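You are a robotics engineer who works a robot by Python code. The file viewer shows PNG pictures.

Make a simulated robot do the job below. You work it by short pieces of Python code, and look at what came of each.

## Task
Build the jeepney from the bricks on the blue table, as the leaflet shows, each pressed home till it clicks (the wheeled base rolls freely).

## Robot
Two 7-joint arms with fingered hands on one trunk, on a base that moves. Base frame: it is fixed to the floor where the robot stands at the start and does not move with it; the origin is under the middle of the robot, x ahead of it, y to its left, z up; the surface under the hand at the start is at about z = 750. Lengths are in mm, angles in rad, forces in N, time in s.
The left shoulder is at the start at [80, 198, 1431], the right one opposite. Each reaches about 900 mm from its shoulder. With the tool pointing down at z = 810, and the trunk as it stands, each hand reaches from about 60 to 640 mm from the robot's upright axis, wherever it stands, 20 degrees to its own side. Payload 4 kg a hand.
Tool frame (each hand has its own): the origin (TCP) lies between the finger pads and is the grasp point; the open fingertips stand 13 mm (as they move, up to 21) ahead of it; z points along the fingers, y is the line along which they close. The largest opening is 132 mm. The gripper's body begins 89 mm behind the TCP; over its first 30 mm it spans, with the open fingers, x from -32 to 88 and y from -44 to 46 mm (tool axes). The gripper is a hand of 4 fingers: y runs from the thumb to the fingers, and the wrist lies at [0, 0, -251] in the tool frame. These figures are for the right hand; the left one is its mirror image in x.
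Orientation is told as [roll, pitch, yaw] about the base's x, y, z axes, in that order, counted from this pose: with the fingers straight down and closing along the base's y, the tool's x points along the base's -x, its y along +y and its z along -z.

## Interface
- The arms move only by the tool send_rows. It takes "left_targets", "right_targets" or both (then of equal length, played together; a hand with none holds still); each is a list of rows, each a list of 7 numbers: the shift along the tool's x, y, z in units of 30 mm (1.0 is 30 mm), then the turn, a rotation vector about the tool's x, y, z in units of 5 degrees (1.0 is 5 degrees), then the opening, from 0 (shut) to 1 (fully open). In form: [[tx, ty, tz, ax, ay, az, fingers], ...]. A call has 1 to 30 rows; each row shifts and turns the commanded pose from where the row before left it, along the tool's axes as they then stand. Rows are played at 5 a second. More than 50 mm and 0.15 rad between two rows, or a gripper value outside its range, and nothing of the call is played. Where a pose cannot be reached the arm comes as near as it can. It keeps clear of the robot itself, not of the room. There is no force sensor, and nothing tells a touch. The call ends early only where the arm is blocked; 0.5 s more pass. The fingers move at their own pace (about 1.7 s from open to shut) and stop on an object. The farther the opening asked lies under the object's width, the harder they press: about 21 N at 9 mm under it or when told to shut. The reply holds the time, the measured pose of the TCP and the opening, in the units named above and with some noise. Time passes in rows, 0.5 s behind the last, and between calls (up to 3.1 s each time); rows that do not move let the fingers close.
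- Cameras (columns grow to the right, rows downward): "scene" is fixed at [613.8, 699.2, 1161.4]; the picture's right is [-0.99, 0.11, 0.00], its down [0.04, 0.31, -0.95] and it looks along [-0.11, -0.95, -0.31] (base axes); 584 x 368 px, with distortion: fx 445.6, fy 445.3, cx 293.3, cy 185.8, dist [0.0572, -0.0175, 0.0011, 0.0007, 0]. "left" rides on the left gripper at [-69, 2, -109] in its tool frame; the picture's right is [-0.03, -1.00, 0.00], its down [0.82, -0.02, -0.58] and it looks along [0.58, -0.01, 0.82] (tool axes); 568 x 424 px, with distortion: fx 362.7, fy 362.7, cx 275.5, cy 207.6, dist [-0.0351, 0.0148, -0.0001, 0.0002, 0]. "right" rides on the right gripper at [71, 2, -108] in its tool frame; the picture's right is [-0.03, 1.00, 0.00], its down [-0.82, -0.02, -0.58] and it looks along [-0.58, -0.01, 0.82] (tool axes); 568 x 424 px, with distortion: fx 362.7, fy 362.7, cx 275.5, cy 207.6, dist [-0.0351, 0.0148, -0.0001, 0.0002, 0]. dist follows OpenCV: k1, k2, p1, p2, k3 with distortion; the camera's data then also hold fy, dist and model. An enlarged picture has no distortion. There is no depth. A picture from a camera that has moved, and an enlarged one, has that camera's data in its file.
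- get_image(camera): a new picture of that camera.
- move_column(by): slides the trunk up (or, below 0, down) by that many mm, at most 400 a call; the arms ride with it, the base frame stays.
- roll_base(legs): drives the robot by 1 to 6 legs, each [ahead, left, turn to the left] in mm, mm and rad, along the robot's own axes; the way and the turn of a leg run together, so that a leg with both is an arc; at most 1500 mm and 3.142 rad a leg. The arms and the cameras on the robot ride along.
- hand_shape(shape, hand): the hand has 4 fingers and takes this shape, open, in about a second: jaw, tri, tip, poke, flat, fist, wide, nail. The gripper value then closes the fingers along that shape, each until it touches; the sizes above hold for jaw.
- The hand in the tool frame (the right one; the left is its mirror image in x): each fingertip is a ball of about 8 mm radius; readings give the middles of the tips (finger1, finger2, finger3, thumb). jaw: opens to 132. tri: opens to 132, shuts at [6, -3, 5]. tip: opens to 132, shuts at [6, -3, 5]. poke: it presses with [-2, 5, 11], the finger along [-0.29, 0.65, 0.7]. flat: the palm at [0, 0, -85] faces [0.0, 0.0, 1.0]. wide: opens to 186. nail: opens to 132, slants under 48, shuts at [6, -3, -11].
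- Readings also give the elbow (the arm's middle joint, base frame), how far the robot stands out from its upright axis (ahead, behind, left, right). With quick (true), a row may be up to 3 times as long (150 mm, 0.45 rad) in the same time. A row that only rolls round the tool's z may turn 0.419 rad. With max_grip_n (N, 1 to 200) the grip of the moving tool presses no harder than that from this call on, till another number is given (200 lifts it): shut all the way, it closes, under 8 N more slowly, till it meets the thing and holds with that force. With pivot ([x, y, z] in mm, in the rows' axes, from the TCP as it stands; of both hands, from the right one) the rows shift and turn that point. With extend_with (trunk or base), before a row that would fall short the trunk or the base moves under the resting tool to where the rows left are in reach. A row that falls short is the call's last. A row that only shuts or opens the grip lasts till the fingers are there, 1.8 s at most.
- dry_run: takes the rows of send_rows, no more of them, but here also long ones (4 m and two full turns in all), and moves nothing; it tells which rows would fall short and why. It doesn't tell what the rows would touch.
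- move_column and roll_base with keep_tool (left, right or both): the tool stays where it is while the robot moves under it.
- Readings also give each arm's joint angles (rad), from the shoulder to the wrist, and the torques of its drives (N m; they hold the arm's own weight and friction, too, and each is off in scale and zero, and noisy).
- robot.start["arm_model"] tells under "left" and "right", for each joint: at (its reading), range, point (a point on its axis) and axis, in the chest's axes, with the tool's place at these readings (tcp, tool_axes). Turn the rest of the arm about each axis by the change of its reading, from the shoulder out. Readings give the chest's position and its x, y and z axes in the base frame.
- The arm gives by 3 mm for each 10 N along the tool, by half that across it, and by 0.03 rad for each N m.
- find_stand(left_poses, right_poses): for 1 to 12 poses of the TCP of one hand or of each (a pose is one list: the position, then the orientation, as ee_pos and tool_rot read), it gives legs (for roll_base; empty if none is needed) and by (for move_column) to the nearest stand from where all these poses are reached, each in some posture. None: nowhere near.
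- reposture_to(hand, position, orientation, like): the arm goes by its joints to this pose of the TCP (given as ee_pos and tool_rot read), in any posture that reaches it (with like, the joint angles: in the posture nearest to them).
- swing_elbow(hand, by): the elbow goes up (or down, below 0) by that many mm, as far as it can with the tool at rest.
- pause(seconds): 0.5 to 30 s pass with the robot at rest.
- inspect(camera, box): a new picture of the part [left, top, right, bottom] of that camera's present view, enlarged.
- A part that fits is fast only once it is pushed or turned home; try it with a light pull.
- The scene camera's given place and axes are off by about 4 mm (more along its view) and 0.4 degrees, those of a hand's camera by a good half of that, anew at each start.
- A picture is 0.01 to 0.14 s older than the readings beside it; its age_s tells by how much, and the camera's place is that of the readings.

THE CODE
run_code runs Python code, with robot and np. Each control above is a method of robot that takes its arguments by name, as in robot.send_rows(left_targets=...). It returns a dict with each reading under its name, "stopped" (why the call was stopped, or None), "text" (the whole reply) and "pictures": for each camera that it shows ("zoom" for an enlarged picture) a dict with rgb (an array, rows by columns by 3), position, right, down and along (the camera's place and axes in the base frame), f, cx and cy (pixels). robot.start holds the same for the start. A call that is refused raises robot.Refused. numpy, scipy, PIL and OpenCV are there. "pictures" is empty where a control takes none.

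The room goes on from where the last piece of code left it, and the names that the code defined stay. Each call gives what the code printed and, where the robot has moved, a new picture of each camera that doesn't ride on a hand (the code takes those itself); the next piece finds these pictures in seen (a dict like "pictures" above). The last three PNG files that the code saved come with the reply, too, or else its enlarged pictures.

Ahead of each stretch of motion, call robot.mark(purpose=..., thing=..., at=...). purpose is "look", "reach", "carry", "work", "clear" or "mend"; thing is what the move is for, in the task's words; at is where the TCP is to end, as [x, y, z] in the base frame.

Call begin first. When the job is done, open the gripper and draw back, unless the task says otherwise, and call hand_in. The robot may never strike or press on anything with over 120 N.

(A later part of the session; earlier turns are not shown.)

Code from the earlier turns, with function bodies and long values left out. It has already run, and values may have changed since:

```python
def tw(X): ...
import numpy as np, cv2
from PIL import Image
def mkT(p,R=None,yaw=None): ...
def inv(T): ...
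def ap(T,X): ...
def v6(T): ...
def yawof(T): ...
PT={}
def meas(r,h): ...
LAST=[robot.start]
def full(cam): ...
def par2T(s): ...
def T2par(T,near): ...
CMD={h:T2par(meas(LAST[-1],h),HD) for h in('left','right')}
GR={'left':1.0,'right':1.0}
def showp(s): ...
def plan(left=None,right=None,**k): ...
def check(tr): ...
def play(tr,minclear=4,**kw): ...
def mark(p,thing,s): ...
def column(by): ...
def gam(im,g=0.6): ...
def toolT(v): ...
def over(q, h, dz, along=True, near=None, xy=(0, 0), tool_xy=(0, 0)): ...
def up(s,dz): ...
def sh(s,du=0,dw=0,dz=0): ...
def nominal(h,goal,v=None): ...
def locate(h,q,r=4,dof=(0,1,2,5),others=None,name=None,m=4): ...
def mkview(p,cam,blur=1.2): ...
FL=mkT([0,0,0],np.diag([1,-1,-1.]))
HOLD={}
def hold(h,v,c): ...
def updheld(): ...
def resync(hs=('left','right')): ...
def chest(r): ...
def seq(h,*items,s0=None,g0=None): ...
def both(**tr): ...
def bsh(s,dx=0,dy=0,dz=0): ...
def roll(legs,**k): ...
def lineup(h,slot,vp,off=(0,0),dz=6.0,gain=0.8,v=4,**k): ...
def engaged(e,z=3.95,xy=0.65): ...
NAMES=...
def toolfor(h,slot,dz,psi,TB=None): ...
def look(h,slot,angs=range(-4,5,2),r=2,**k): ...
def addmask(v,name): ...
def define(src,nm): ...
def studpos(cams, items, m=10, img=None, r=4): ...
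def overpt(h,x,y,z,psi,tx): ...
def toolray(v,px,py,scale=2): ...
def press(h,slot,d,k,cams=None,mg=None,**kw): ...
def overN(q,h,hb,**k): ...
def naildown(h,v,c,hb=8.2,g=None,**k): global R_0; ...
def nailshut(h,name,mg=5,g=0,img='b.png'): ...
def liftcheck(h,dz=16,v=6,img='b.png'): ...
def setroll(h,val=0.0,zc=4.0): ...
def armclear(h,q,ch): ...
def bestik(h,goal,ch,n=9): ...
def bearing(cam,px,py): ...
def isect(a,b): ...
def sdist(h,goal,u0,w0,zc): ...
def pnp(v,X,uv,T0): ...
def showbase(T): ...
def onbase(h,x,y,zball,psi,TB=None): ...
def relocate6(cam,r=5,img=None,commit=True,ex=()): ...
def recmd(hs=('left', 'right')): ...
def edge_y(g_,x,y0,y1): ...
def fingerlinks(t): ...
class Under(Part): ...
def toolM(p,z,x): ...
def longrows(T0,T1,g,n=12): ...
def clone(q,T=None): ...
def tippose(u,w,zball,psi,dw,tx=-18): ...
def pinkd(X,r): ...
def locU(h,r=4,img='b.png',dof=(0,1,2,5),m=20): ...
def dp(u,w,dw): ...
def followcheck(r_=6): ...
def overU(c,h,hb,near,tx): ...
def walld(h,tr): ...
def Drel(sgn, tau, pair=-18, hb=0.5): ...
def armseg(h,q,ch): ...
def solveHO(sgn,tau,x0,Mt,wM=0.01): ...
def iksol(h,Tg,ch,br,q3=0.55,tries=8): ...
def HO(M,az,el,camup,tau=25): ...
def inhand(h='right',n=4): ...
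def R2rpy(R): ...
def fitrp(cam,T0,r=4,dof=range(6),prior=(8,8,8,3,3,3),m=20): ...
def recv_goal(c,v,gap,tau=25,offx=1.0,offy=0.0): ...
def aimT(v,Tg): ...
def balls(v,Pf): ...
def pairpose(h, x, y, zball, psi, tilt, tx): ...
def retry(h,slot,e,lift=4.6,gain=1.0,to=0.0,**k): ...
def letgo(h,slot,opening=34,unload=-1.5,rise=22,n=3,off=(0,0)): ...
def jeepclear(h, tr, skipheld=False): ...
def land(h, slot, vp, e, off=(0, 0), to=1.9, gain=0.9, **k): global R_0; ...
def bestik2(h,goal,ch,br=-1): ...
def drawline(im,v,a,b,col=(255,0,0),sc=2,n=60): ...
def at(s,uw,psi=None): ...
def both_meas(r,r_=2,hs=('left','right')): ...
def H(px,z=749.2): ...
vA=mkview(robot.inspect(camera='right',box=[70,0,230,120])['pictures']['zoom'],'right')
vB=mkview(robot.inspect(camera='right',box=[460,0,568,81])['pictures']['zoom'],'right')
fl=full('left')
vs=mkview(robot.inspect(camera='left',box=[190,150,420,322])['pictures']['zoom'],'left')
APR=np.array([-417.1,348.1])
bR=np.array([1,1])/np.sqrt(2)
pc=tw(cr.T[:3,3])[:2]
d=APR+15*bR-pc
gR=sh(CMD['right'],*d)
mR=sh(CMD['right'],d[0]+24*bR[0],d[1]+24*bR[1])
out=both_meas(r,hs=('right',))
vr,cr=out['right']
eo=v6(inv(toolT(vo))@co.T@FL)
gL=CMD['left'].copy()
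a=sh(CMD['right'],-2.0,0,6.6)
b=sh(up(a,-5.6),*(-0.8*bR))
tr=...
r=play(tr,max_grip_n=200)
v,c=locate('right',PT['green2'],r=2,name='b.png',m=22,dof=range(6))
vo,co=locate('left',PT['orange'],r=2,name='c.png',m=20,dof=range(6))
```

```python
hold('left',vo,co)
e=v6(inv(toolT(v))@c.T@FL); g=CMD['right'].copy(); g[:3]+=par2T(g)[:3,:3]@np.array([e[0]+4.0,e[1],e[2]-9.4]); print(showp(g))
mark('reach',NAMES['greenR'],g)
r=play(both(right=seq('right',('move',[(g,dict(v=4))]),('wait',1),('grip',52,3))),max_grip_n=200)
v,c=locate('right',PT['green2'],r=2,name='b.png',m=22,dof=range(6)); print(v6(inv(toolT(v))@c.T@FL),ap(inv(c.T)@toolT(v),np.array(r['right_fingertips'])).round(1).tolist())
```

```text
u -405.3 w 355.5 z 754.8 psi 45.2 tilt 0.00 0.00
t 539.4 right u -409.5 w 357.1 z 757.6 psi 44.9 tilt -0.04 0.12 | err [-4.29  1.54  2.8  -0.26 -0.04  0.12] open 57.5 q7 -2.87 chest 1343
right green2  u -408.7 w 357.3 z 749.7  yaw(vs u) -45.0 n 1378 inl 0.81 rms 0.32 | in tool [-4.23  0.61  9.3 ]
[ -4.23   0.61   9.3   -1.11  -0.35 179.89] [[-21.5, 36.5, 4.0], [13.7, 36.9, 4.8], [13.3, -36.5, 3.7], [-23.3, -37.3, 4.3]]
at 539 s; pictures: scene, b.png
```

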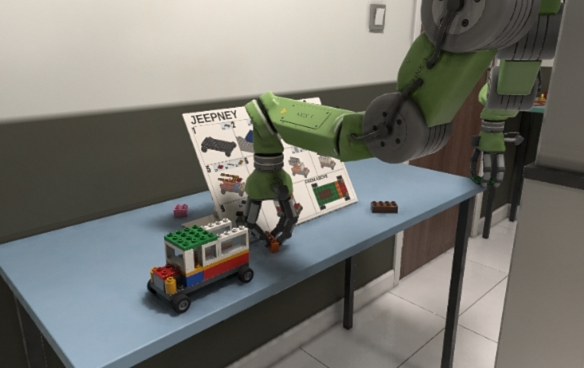

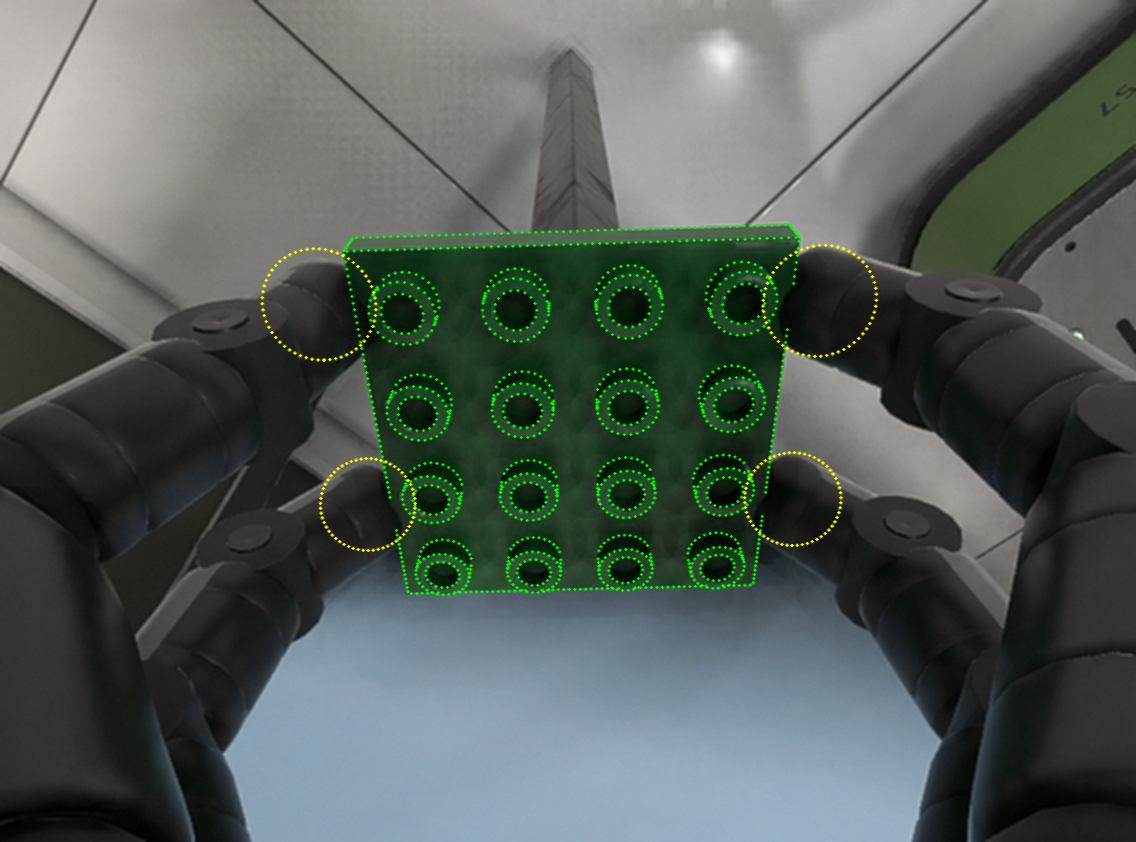

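```python
hold('right',v,c)
DU=207.
hovR=toolfor('right','greenR',13,90); print(showp(hovR))
s=CMD['right']; endR=sh(hovR,-DU+3,0,14)
def P_(u,w,z,ps): x=at(s,(u,w),ps); x[2]=z; return x
wR=[(up(s,18),dict(v=9,r=8)),(P_(-330,420,812,52),dict(v=36,r=50)),(P_(-50,500,850,72),dict(v=38,r=110)),(P_(150,478,880,84),dict(v=34,r=70)),(endR,dict(v=36))]
sl=CMD['left']; endL=at(up(sl,130),(485,445),180); endL[4:]=0
wL=[(sh(sl,0,-3,25),dict(v=9,r=12)),(at(up(sl,118),(385,450),164),dict(v=18,r=40)),(endL,dict(v=16))]
tr=plan(right=wR,left=wL); check(tr); print(jeepclear('left',tr['left'])); 
ch=chest(LAST[-1])
for x in tr['right'][::2]:
    q=iksol('right',par2T(x[:6]),ch,-1,0.6); print(showp(x),None if q is None else (q.round(2),round(armclear('right',q,ch)[0])))
```

```text
u 503.2 w 424.5 z 867.1 psi 90.5 tilt -0.27 0.15
left 25 rows; clearance leaflet/other hand (np.float64(17.0), np.float64(81.6))
right 25 rows; clearance leaflet/other hand (np.float64(14.1), np.float64(81.6))
every row is in reach
left fingertips at the last pose, as now bent (base frame): [[630.0, -58.0, 899.0], [653.0, -86.0, 899.0], [673.0, -71.0, 899.0], [650.0, -43.0, 899.0]]
right fingertips at the last pose, as now bent (base frame): [[458.0, -145.0, 877.0], [486.0, -123.0, 877.0], [530.0, -181.0, 877.0], [502.0, -204.0, 877.0]]
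[np.float64(50.6), np.float64(50.5), np.float64(50.2), np.float64(48.9), np.float64(47.6), np.float64(50.8), np.float64(56.0), np.float64(56.4), np.float64(55.6), np.float64(52.9), np.float64(49.4), np.float64(39.8), np.float64(33.3), np.float64(32.1), np.float64(33.3), np.float64(33.7), np.float64(33.7), np.float64(33.7), np.float64(33.7), np.float64(33.7), np.float64(33.7), np.float64(33.7), np.float64(33.7), np.float64(33.7), np.float64(33.7)]
u -405.3 w 355.5 z 757.4 psi 45.2 tilt 0.00 0.00 (array([ 1.09, -0.  ,  0.6 ,  0.94,  0.59, -1.86, -2.86]), 352)
u -394.0 w 365.2 z 778.7 psi 46.2 tilt 0.00 0.00 (array([ 1.06, -0.03,  0.6 ,  1.04,  0.65, -1.97, -2.79]), 347)
u -343.0 w 406.4 z 803.6 psi 50.7 tilt 0.00 0.00 (array([ 0.91, -0.1 ,  0.6 ,  1.22,  0.73, -2.13, -2.63]), 335)
u -278.4 w 434.7 z 819.0 psi 55.7 tilt 0.00 0.00 (array([ 0.74, -0.19,  0.6 ,  1.38,  0.81, -2.25, -2.47]), 310)
u -208.1 w 454.8 z 828.5 psi 60.7 tilt 0.00 0.00 (array([ 0.55, -0.27,  0.6 ,  1.51,  0.86, -2.33, -2.32]), 256)
u -137.8 w 474.6 z 838.1 psi 65.7 tilt 0.00 0.00 (array([ 0.34, -0.3 ,  0.6 ,  1.58,  0.9 , -2.39, -2.15]), 200)
u -68.1 w 487.9 z 847.8 psi 70.5 tilt 0.00 0.00 (array([ 0.13, -0.31,  0.6 ,  1.61,  0.95, -2.45, -1.98]), 159)
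u 0.1 w 491.9 z 857.6 psi 74.9 tilt 0.00 0.00 (array([-0.08, -0.29,  0.6 ,  1.63,  1.  , -2.52, -1.8 ]), 144)
u 65.7 w 487.3 z 867.4 psi 78.9 tilt 0.00 0.00 (array([-0.27, -0.26,  0.6 ,  1.63,  1.05, -2.58, -1.63]), 153)
u 131.1 w 477.9 z 875.9 psi 82.7 tilt -0.02 0.01 (array([-0.46, -0.21,  0.6 ,  1.59,  1.09, -2.63, -1.47]), 166)
u 197.2 w 460.7 z 880.1 psi 86.0 tilt -0.09 0.05 (array([-0.64, -0.14,  0.6 ,  1.53,  1.08, -2.63, -1.35]), 183)
u 263.1 w 437.5 z 880.8 psi 88.9 tilt -0.21 0.11 (array([-0.8 , -0.06,  0.6 ,  1.42,  1.04, -2.57, -1.28]), 203)
u 299.2 w 424.5 z 881.1 psi 90.5 tilt -0.27 0.15 (array([-0.89, -0.  ,  0.6 ,  1.34,  1.  , -2.52, -1.26]), 215)
at 539 s; pictures: scene
```

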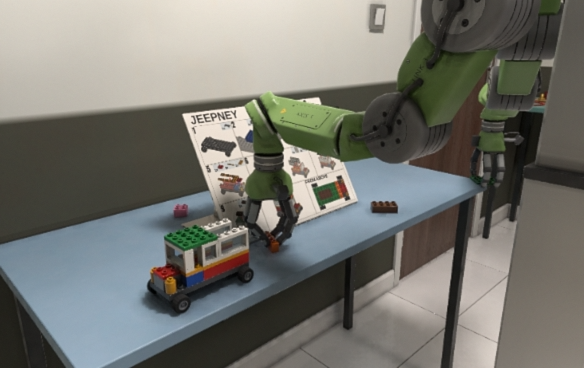

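```python
wR=[(up(s,18),dict(v=9,r=8)),(P_(-330,415,812,52),dict(v=36,r=50)),(P_(-50,482,850,72),dict(v=36,r=110)),(P_(150,462,880,84),dict(v=34,r=70)),(endR,dict(v=34))]
endL=at(up(sl,130),(505,445),180); endL[4:]=0
wL=[(sh(sl,0,-3,25),dict(v=9,r=12)),(at(up(sl,118),(385,450),164),dict(v=18,r=40)),(endL,dict(v=16))]
tr=plan(right=wR,left=wL); check(tr)
mark('carry',NAMES['greenR'],hovR)
r=play(tr)
updheld()
v,c=locate('right',PT['green2'],r=2,name='b.png',m=22,dof=range(6)); print(v6(inv(toolT(v))@c.T@FL)); hold('right',v,c)
vo,co=locate('left',PT['orange'],r=2,name='c.png',m=20,dof=range(6)); print(v6(inv(toolT(vo))@co.T@FL)); hold('left',vo,co)
print(min(jeepclear('right',[np.r_[sh(CMD['right'],k,0,0),GR['right']] for k in range(0,230,10)])),min(jeepclear('left',[np.r_[sh(CMD['left'],k,0,0),GR['left']] for k in range(0,230,10)])))
```

```text
left 25 rows; clearance leaflet/other hand (np.float64(17.0), np.float64(101.6))
right 25 rows; clearance leaflet/other hand (np.float64(28.8), np.float64(101.6))
every row is in reach
left fingertips at the last pose, as now bent (base frame): [[646.0, -46.0, 899.0], [668.0, -74.0, 899.0], [688.0, -59.0, 899.0], [666.0, -31.0, 899.0]]
right fingertips at the last pose, as now bent (base frame): [[457.0, -145.0, 877.0], [486.0, -123.0, 877.0], [530.0, -181.0, 877.0], [501.0, -204.0, 877.0]]
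STOPPED stopped in row 11 (left hand): the arm was blocked (arm near the robot's body); the commanded pose is now the measured one
clock: 542.3
left_ee_pos: [586.8, -119.2, 886.7]
left_tool_rot: [-0.001, 0.005, 1.969]
left_gripper_width: 12.6
left_shape: tip
left_fingertips: [[-17.7, 14.3, 3.7], [18.2, 12.6, 3.4], [18.0, -12.0, 3.4], [-18.4, -11.3, 3.9]]
left_joint angles: [0.094, -0.723, 1.136, 1.482, 0.925, -2.419, -0.993]
left_joint torques: [0.76, 4.08, 9.7, 5.29, -0.01, 0.05, -0.17]
left_elbow: [383.4, 106.1, 1076.4]
right_ee_pos: [108.8, -480.3, 831.5]
right_tool_rot: [0.003, 0.011, 0.146]
right_gripper_width: 57.7
right_shape: jaw
right_fingertips: [[17.4, 37.1, 5.7], [-17.8, 37.6, 4.5], [-18.2, -36.7, 5.2], [17.5, -37.5, 5.0]]
right_joint angles: [0.541, -0.531, 1.056, 1.216, 0.744, -2.164, -2.424]
right_joint torques: [0.68, 7.28, 11.63, 7.77, -0.16, 0.06, 0.0]
right_elbow: [78.7, -175.1, 1066.8]
left joints allow a turn about the tool's z of: [2.269, -4.189]
right joints allow a turn about the tool's z of: [4.363, -0.698]
trunk travel left (down, up): [-749.0, 91.0]
robot x, y, heading: [180.5, 39.3, -0.914]
stands out: [443.0, 275.0, 285.0, 460.0]
chest position: [184.8, 39.9, 1339.4]
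chest axes: [[0.6044, -0.7967, -0.0013], [0.7967, 0.6044, 0.0011], [-0.0001, -0.0017, 1.0]]
stopped in row 11 (left hand): the arm was blocked (arm near the robot's body); the commanded pose is now the measured one
Traceback (most recent call last):
  File "code290", line 6, in <module>
    r=play(tr)
  File "code16", line 80, in play
    if r['stopped']: print('STOPPED',r['stopped']); print(r['text']); raise RuntimeError('stopped')
                                                                      ^^^^^^^^^^^^^^^^^^^^^^^^^^^^^
RuntimeError: stopped
at 542 s; pictures: scene
```

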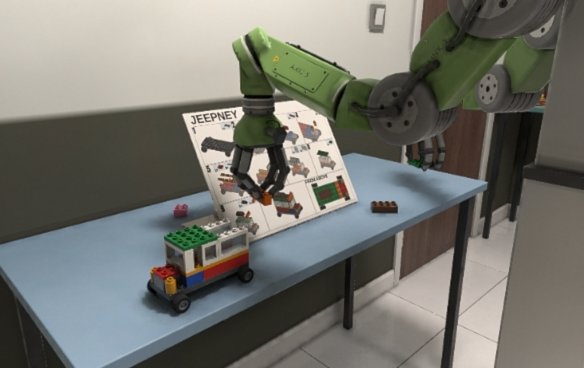

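```python
resync()
for x in LAST:
    if x.get('stopped'): print(x['clock'],x['stopped'][:60],x['left_joint angles'][:4],x['right_joint angles'][:4],x['chest position'][2])
for h in ('left','right'):
    Q=np.array([x[h+'_joint angles'][:4] for x in LAST if not x.get('stopped')]); Q=Q[Q[:,1]<-0.5]
    Q=np.unique(np.round(Q[:,:3]/0.06)*0.06,axis=0); print(h,Q.round(2).tolist())
for cz in (1340,1420):
    chx=chest(LAST[-1]).copy(); chx[2,3]=cz
    for q3 in (0.6,1.05):
        print(cz,q3,[iksol('right',par2T(P_(u,w,z,ps)),chx,-1,q3)[[0,1,5]].round(2).tolist() for u,w,z,ps in ((-150,480,840,64),(-70,505,848,70),(0,500,858,75),(100,475,870,80))])
        print('   L',[iksol('left',par2T(P_(u,w,z,ps)),chx,-1,q3)[[0,1,5]].round(2).tolist() for u,w,z,ps in ((400,450,887,166),(450,470,900,172),(505,470,900,180))])
```

```text
t 542.3 left u 395.9 w 449.2 z 886.7 psi 165.7 tilt -0.24 -0.16 | err [0. 0. 0. 0. 0. 0.] open 12.6 q7 -0.99 chest 1339
t 542.3 right u -203.2 w 448.6 z 831.5 psi 61.2 tilt 0.08 0.65 | err [0. 0. 0. 0. 0. 0.] open 57.7 q7 -2.42 chest 1339
25.6 stopped in row 7 (right hand): the arm was blocked (arm near [0.745, -0.11, 0.346, 1.667] [0.86, -0.634, 0.976, 1.424] 1358.8
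115.4 stopped in row 15 (right hand): the arm was blocked; the com [0.209, 0.291, 0.183, 1.251] [0.143, -0.712, 0.988, 1.485] 1358.1
382.9 stopped in row 9 (right hand): the arm was blocked (arm near [0.079, -0.599, 0.644, 1.691] [0.375, -0.693, 0.794, 1.593] 1419.6
542.3 stopped in row 11 (left hand): the arm was blocked (arm near [0.094, -0.723, 1.136, 1.482] [0.541, -0.531, 1.056, 1.216] 1339.4
left [[-0.18, -0.66, 0.66], [-0.18, -0.6, 0.6], [-0.18, -0.54, 0.6], [-0.0, -0.78, 1.26], [-0.0, -0.72, 0.96], [-0.0, -0.66, 0.84], [-0.0, -0.66, 0.9], [-0.0, -0.54, 0.84], [0.06, -0.6, 0.54], [0.06, -0.6, 0.6], [0.06, -0.6, 0.66], [0.3, -0.54, 0.36], [0.36, -0.66, 0.78], [0.36, -0.66, 0.9], [0.36, -0.6, 0.72], [0.36, -0.6, 0.78], [0.36, -0.48, 0.36], [0.42, -0.48, 0.42], [0.78, -0.48, 0.6]]
right [[0.12, -0.66, 0.9], [0.36, -0.72, 0.78], [0.6, -0.72, 0.96], [0.6, -0.66, 0.9], [0.84, -0.54, 0.78]]
1340 0.6 [[0.37, -0.27, -2.41], [0.13, -0.25, -2.46], [-0.07, -0.26, -2.53], [-0.37, -0.26, -2.63]]
   L [[0.1, -0.39, -2.84], [0.25, -0.36, -2.85], [0.41, -0.29, -2.85]]
1340 1.05 [[0.37, -0.5, -2.2], [0.13, -0.48, -2.24], [-0.07, -0.5, -2.3], [-0.37, -0.5, -2.37]]
   L [[0.1, -0.66, -2.49], [0.25, -0.54, -2.58], [0.41, -0.48, -2.56]]
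1420 0.6 [[0.37, -0.29, -1.99], [0.13, -0.27, -2.03], [-0.07, -0.3, -2.08], [-0.37, -0.3, -2.14]]
   L [[0.1, -0.45, -2.24], [0.25, -0.35, -2.31], [0.41, -0.3, -2.3]]
1420 1.05 [[0.37, -0.48, -1.81], [0.13, -0.47, -1.84], [-0.07, -0.5, -1.9], [-0.37, -0.51, -1.95]]
   L [[0.1, -0.69, -2.04], [0.25, -0.58, -2.11], [0.41, -0.52, -2.1]]
at 542 s; pictures: none, as the robot has not moved
```

```python
for h in CMD: CMD[h][4:]=0
mark('mend','green 4x4 plate (rear roof): trunk up, arm was near the body',up(CMD['right'],80))
column(80)
DU,DW=227.,-33.
s=CMD['right']; endR=sh(hovR,-DU+2,-DW,16)
wR=[(P_(-60,505,893,70),dict(v=30,r=110)),(P_(150,485,886,84),dict(v=32,r=70)),(endR,dict(v=32))]
sl=CMD['left']; endL=P_(487,482,905,180); endL[4:]=0
wL=[(P_(410,484,930,169),dict(v=10,r=30)),(endL,dict(v=10))]
for x in wL: x[0][4:]=0
tr=plan(right=wR,left=wL); check(tr)
mark('carry',NAMES['greenR'],hovR)
r=play(tr); print(r['left_joint angles'],r['right_joint angles'])
updheld()
v,c=locate('right',PT['green2'],r=2,name='b.png',m=22,dof=range(6)); print(v6(inv(toolT(v))@c.T@FL)); hold('right',v,c)
vo,co=locate('left',PT['orange'],r=2,name='c.png',m=20,dof=range(6)); print(v6(inv(toolT(vo))@co.T@FL)); hold('left',vo,co)
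print([min(jeepclear(h,[np.r_[sh(CMD[h],k*DU,k*DW,0),GR[h]] for k in np.linspace(0,1.1,23)])) for h in ('right','left')])
```

```text
t 543.8 left u 395.4 w 450.6 z 966.3 psi 165.7 tilt -0.30 -0.31 | err [-0.53  1.36 -0.4   0.   -0.3  -0.31] open 12.6 q7 -0.99 chest 1418
t 543.8 right u -202.9 w 447.0 z 912.4 psi 61.1 tilt 0.03 0.58 | err [ 0.21 -1.6   0.9  -0.17  0.03  0.58] open 57.7 q7 -2.42 chest 1418
left 18 rows; clearance leaflet/other hand (np.float64(72.1), np.float64(104.8))
right 18 rows; clearance leaflet/other hand (np.float64(26.2), np.float64(104.8))
every row is in reach
left fingertips at the last pose, as now bent (base frame): [[658.0, -86.0, 901.0], [680.0, -114.0, 901.0], [700.0, -99.0, 901.0], [678.0, -71.0, 901.0]]
right fingertips at the last pose, as now bent (base frame): [[461.0, -179.0, 874.0], [489.0, -157.0, 873.0], [534.0, -215.0, 873.0], [506.0, -237.0, 874.0]]
t 548.7 left u 486.0 w 486.4 z 904.9 psi 179.9 tilt -0.12 -0.60 | err [-1.    4.45 -0.1  -0.1  -0.12 -0.6 ] open 12.6 q7 -1.16 chest 1419
t 548.7 right u 276.5 w 457.5 z 878.1 psi 90.2 tilt -0.43 0.75 | err [-1.7  -0.   -5.   -0.31 -0.16  0.61] open 57.7 q7 -1.71 chest 1419
[0.344, -0.454, 0.932, 1.283, 0.761, -2.178, -1.155] [-0.799, -0.14, 0.935, 0.794, 0.628, -1.955, -1.707]
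right green2  u 278.9 w 458.6 z 871.1  yaw(vs u) 0.2 n 1388 inl 0.85 rms 0.29 | in tool [-4.37  0.04  9.37]
[ -4.37   0.04   9.37  -0.66   0.02 179.99]
left orange  u 487.2 w 487.8 z 881.3  yaw(vs u) -88.6 n 472 inl 0.74 rms 0.41 | in tool [ 1.25  0.83 22.7 ]
[ 1.25  0.83 22.7   0.24  0.31 -1.4 ]
[np.float64(13.4), np.float64(26.1)]
at 549 s; pictures: scene, b.png, c.png
```

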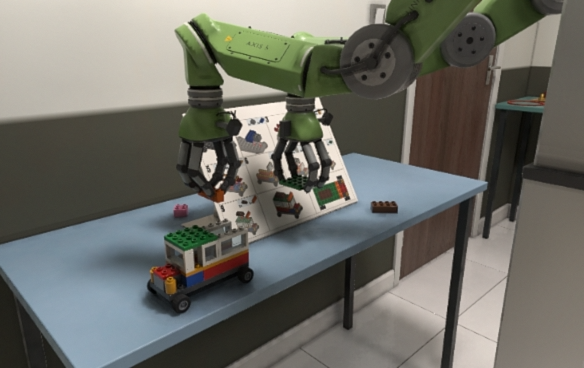

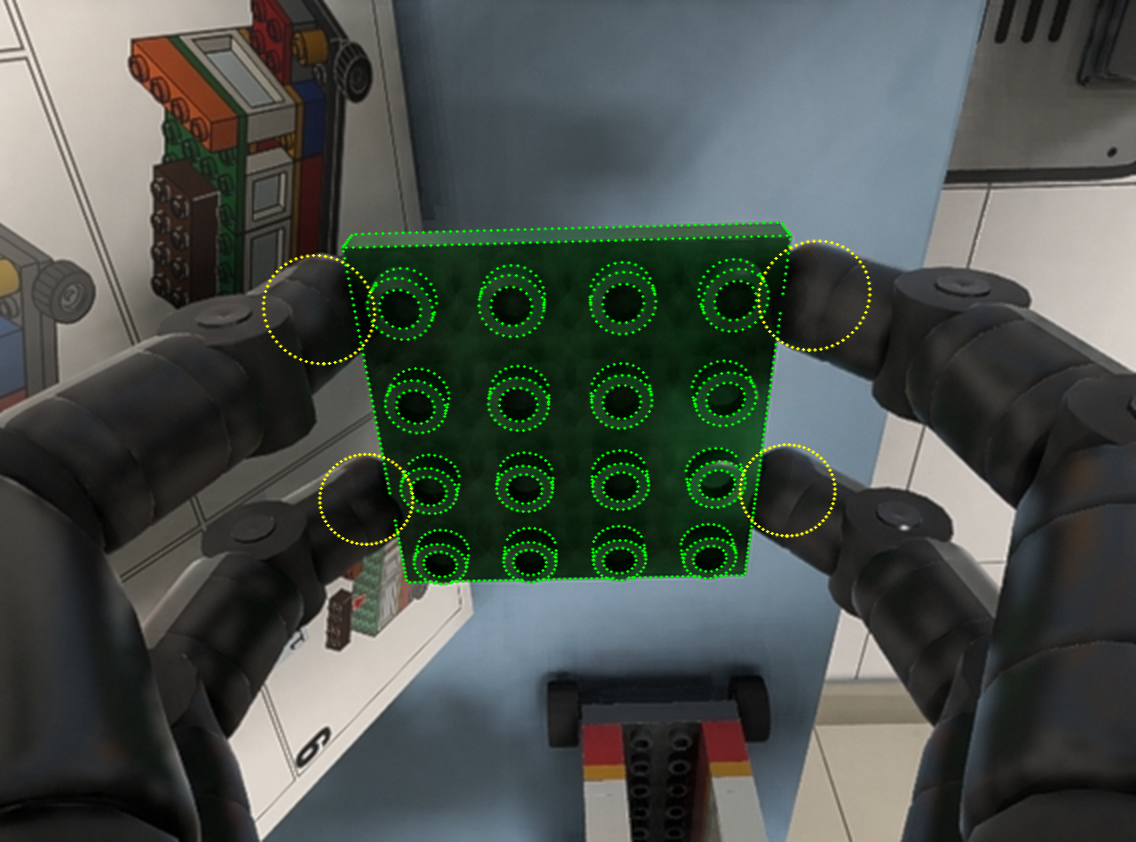

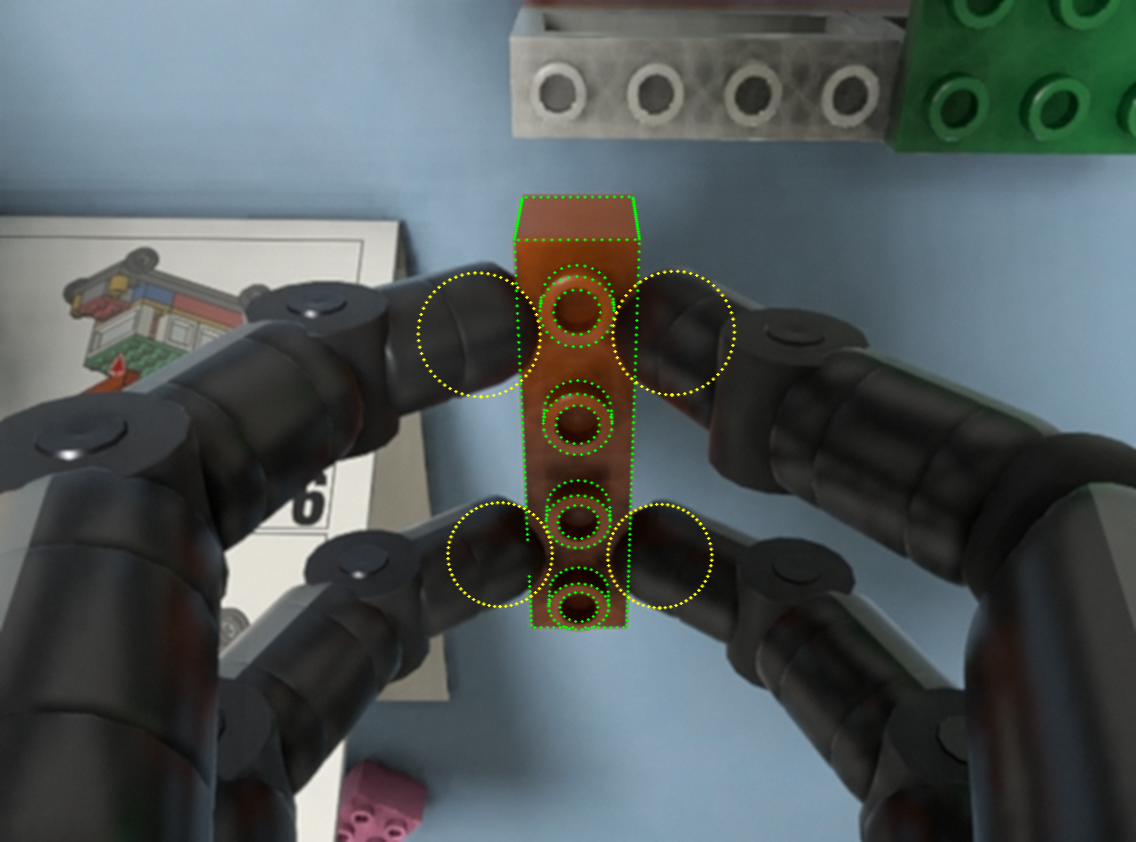

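```python
mark('carry',NAMES['greenR'],sh(CMD['right'],DU,DW,0))
r=roll([[DW,DU,0]])
for h in CMD:
    m=T2par(meas(LAST[-1],h),CMD[h][3]); CMD[h][:4]=m[:4]
vp,e=look('right','greenR',r=6)
```

```text
None robot at [401.07  42.62] heading vs table -0.2
t 551.2 left u 715.9 w 450.8 z 904.9 psi 180.0 tilt -0.57 -0.00 | err [ 0.36 -0.01 -0.1   0.64 -0.57 -0.  ] open 12.6 q7 -1.16 chest 1418
t 551.2 right u 507.3 w 423.3 z 879.6 psi 90.3 tilt -0.54 0.89 | err [ 0.26 -0.51 -3.5   0.55 -0.26  0.74] open 57.7 q7 -1.71 chest 1418
   right: assembly q 0.84 n 2943  u 552.6 w 423.1 z 773.7 yaw 0.47 tilt [-0.46  0.01]
   scene: assembly q 0.70 n 4486  u 555.7 w 422.0 z 771.6 yaw 0.79 tilt [-0.08 -0.01]
green2 vs greenR: dxyz [ 4.56 -1.44 25.  ] rot [ 0.26  0.18 -0.28] q 0.76 | others [(0.76, [4.6, -1.4, 25.0]), (0.76, [4.6, -1.4, 25.0])]
      in tool [  -4.39    0.05    9.23    0.97    0.37 -179.95]
at 551 s; pictures: scene, b.png, a.png
```

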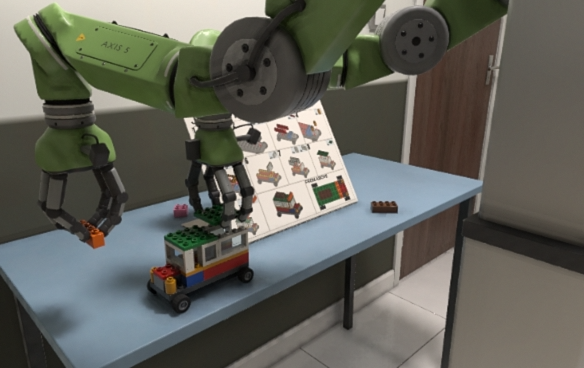

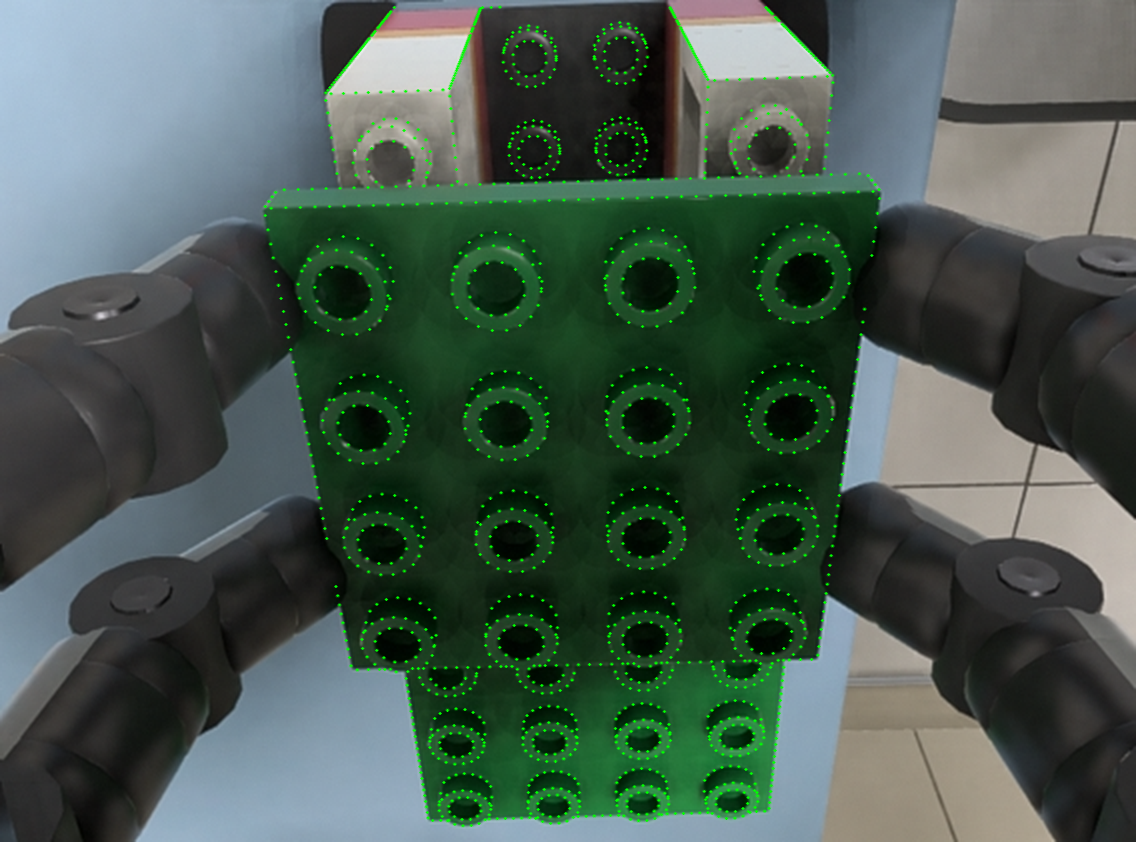

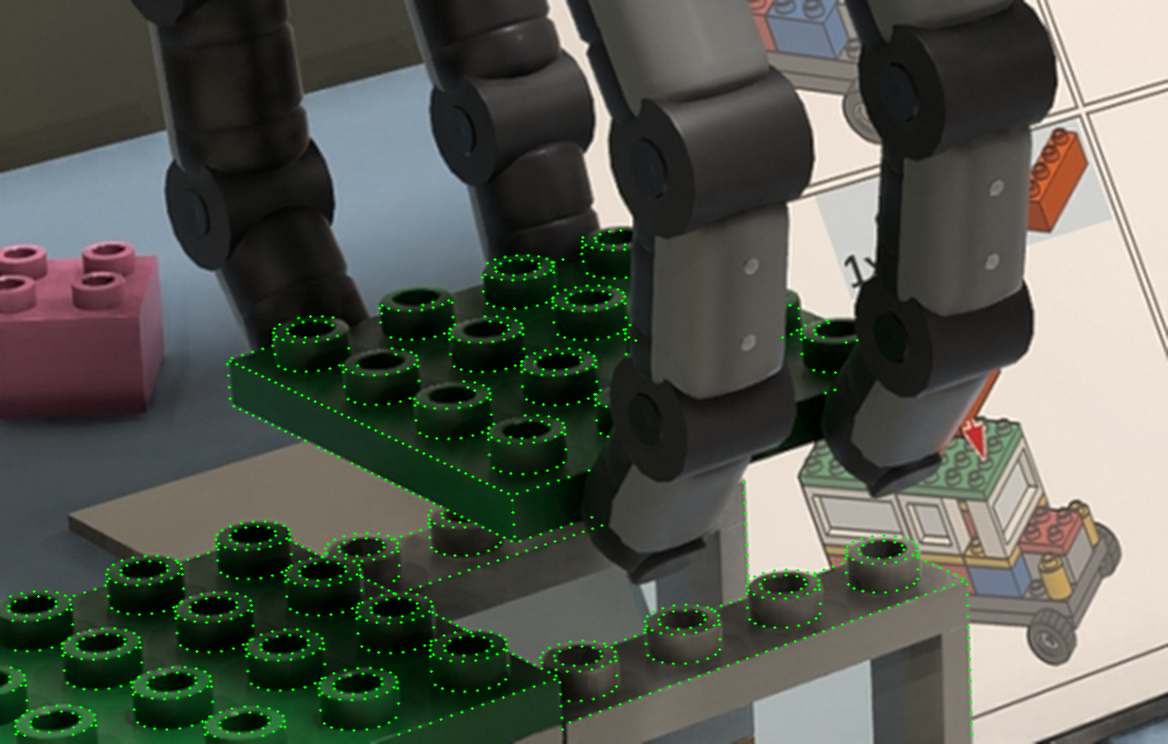

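```python
vp,e=lineup('right','greenR',vp,off=(-0.8,0),dz=8.2,gain=1,v=6)
```

```text
t 552.7 right u 500.5 w 424.5 z 862.4 psi 90.8 tilt -0.61 0.32 | err [-1.42  2.51 -0.38  0.18 -0.24  0.47] open 57.7 q7 -1.75 chest 1418
   right: assembly q 0.87 n 2744  u 553.1 w 423.9 z 771.1 yaw 0.34 tilt [-0.42  0.22]
   scene: assembly q 0.72 n 4139  u 555.4 w 422.7 z 771.2 yaw 0.87 tilt [-0.27 -0.04]
green2 vs greenR: dxyz [-2.56 -0.44  8.58] rot [ 0.03 -0.24 -0.06] q 0.75 | others [(0.75, [-2.6, -0.4, 8.6]), (0.75, [-2.6, -0.4, 8.6])]
      in tool [  -4.12    0.      9.15    0.96    0.34 -179.67]
at 553 s; pictures: scene, b.png, a.png
```

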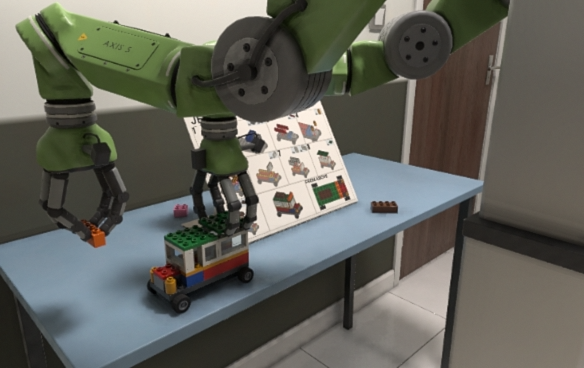

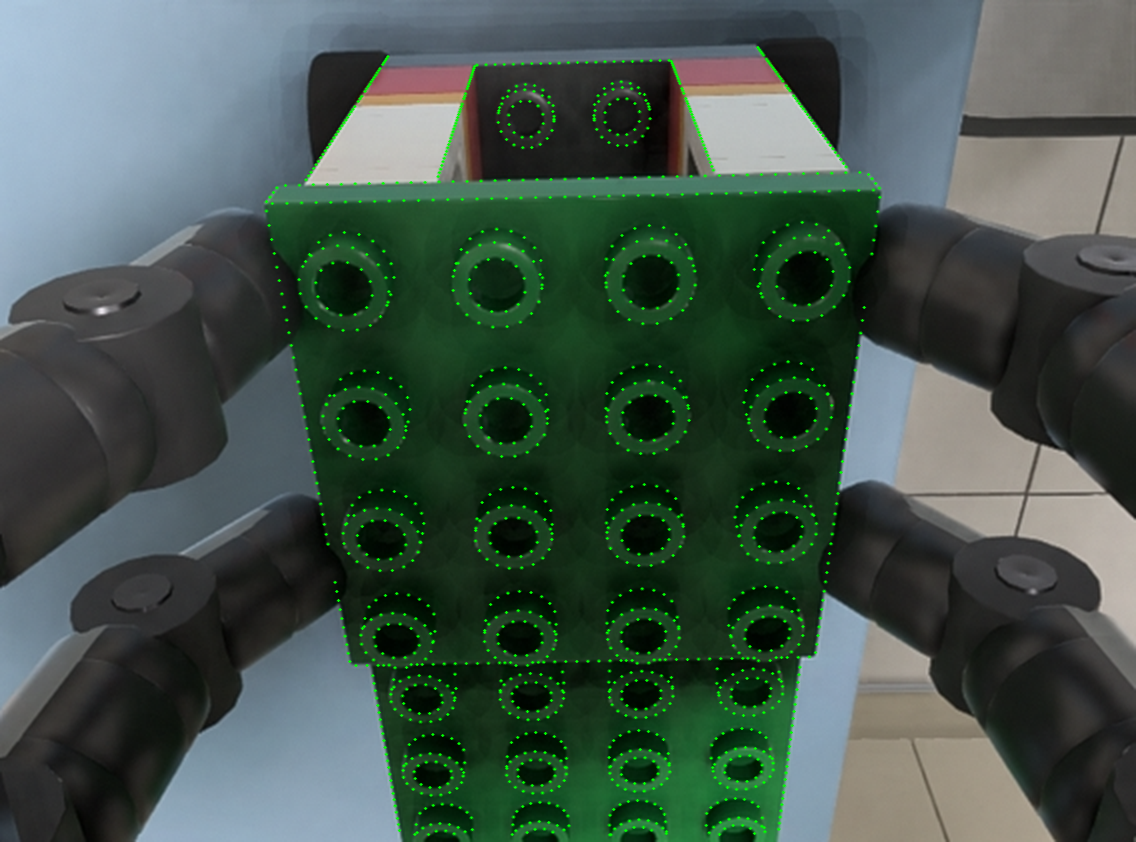

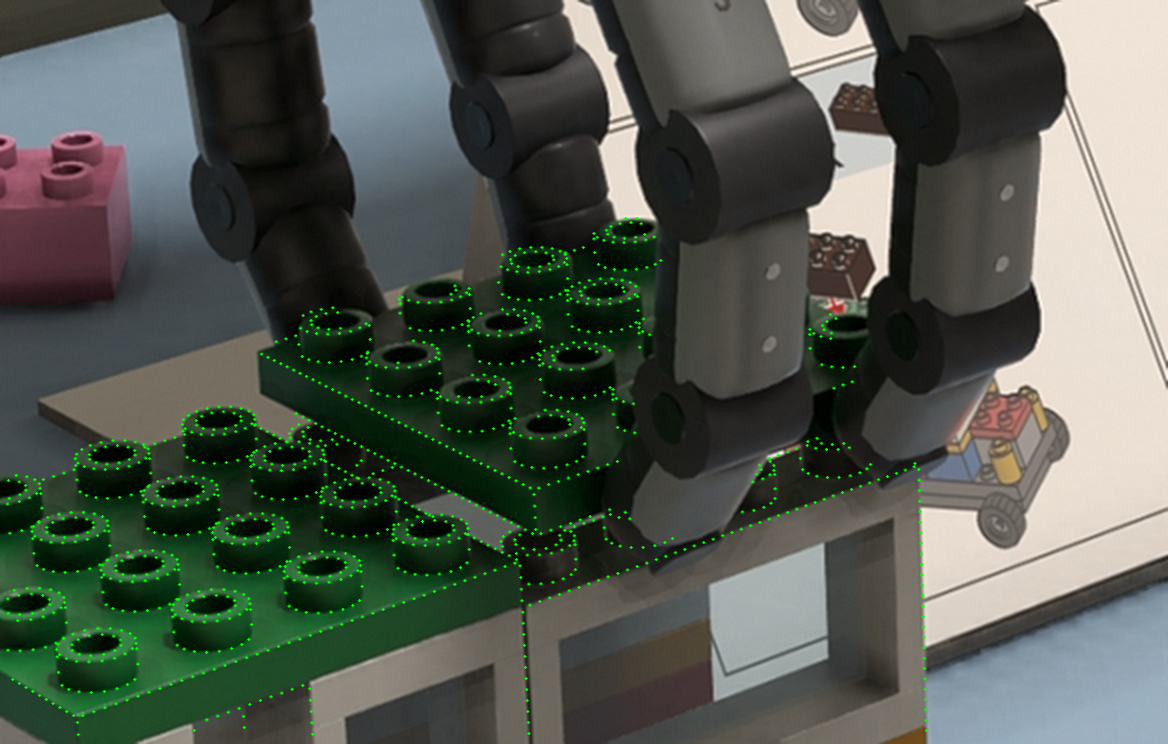

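```python
h='right'; s=CMD[h]
a=bsh(up(s,-(e[2]-5.7)),1.0,-e[1]*0.6); b=bsh(up(s,-(e[2]-5.4)),2.9,-e[1]*0.9)
r=play(plan(right=[(a,dict(v=2.0,r=0.8)),(b,dict(v=1.2))]))
vp,e=look('right','greenR')
```

```text
t 554.4 right u 504.9 w 424.6 z 859.6 psi 90.8 tilt -0.61 0.32 | err [ 0.04  2.96  0.01  0.18 -0.24  0.47] open 57.7 q7 -1.75 chest 1418
   right: assembly q 0.86 n 2846  u 552.2 w 423.9 z 771.8 yaw 0.53 tilt [-0.27  0.2 ]
   scene: assembly q 0.75 n 3744  u 556.4 w 422.2 z 771.4 yaw 0.87 tilt [-0.27 -0.03]
green2 vs greenR: dxyz [0.32 0.16 5.76] rot [ 0.37 -0.46 -0.09] q 0.81 | others [(0.81, [0.3, 0.2, 5.8]), (0.81, [0.3, 0.2, 5.8])]
      in tool [  -4.13   -0.28    9.17    1.27   -0.21 -179.66]
at 554 s; pictures: scene, b.png, a.png
```

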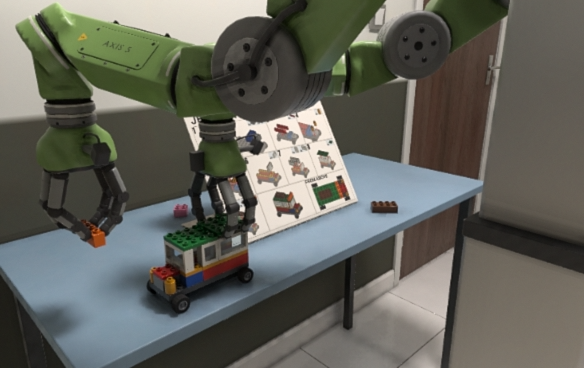

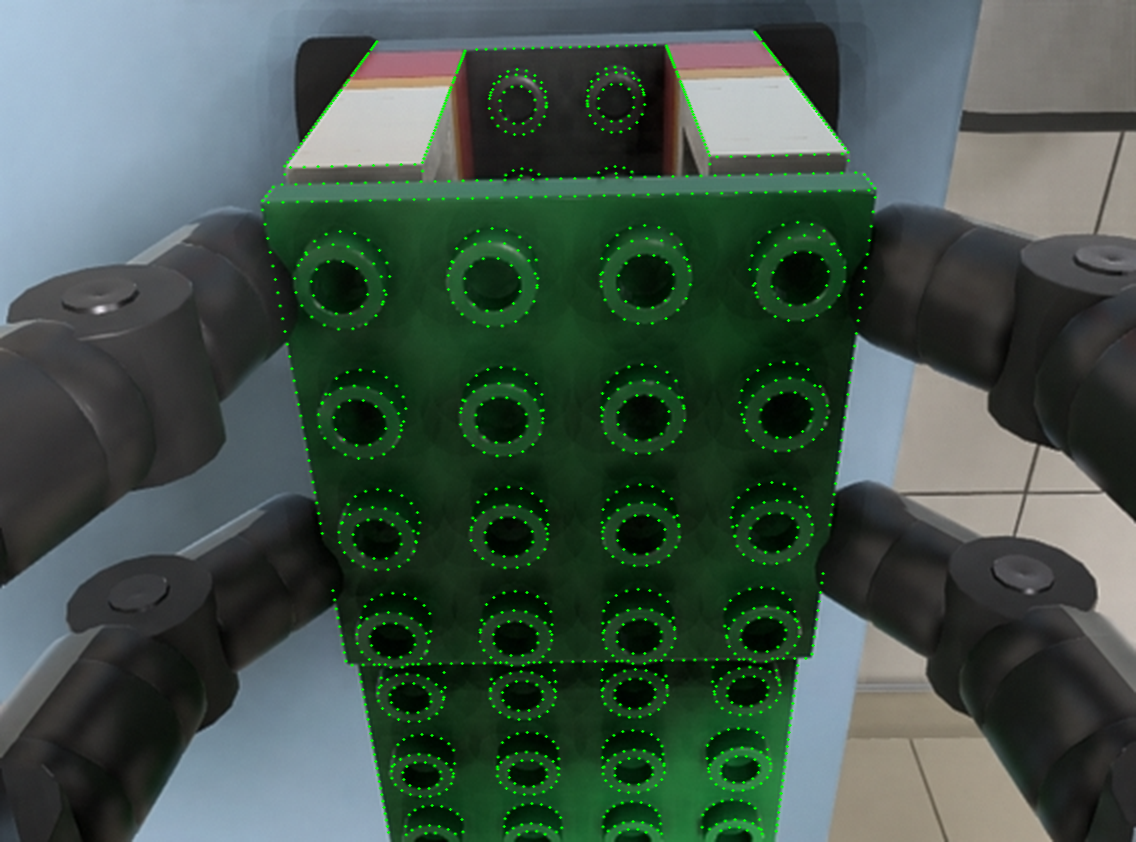

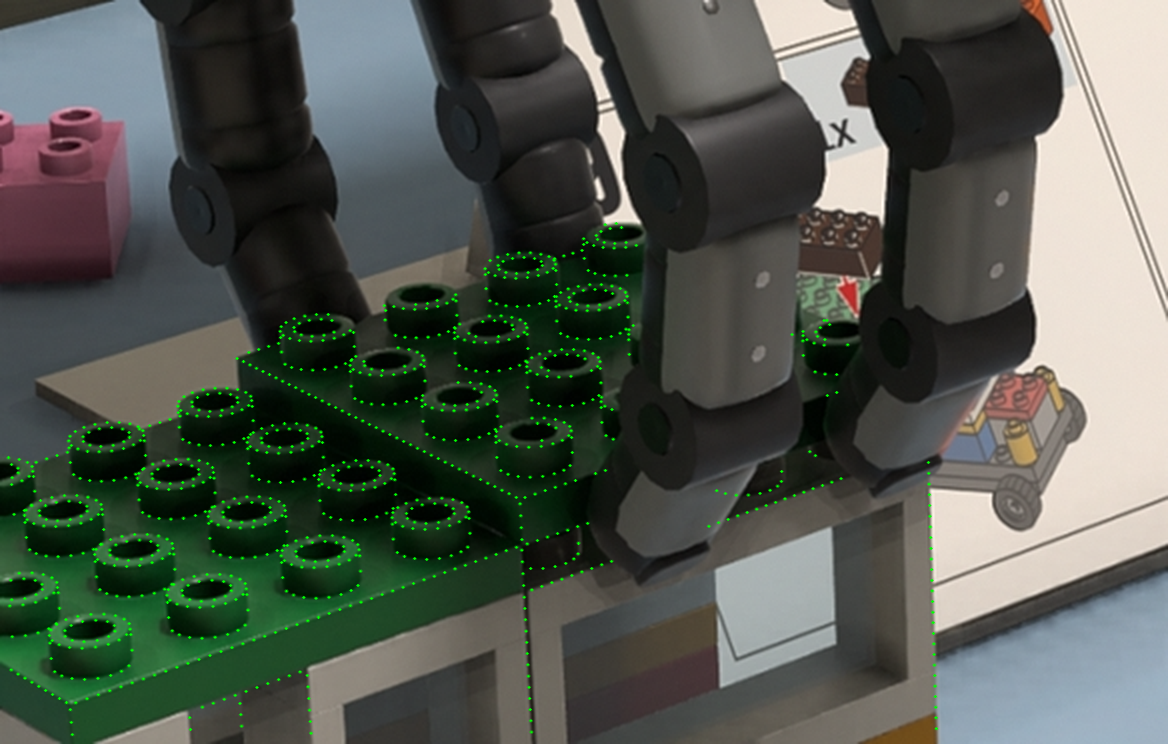

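```python
vp,e=land('right','greenR',vp,e,off=(0,0),to=1.7); print(engaged(e))
```

```text
t 556.1 right u 503.9 w 423.1 z 856.8 psi 90.8 tilt -0.54 0.23 | err [-0.59  1.37  1.27  0.12 -0.17  0.38] open 57.7 q7 -1.76 chest 1418
   F [-0.19 -0.88  3.4 ]
   right: assembly q 0.87 n 2781  u 554.8 w 423.8 z 771.9 yaw 0.48 tilt [-0.28  0.14]
   scene: assembly q 0.74 n 3796  u 556.8 w 422.2 z 771.6 yaw 0.81 tilt [-0.24 -0.05]
green2 vs greenR: dxyz [0.04 0.02 3.36] rot [ 0.16 -0.37  0.15] q 0.81 | others [(0.8, [0.0, 0.0, 3.4]), (0.8, [0.0, 0.0, 3.4])]
      in tool [  -4.28   -0.12    8.76    1.08   -0.15 -179.93]
True
at 556 s; pictures: scene, b.png, a.png
```

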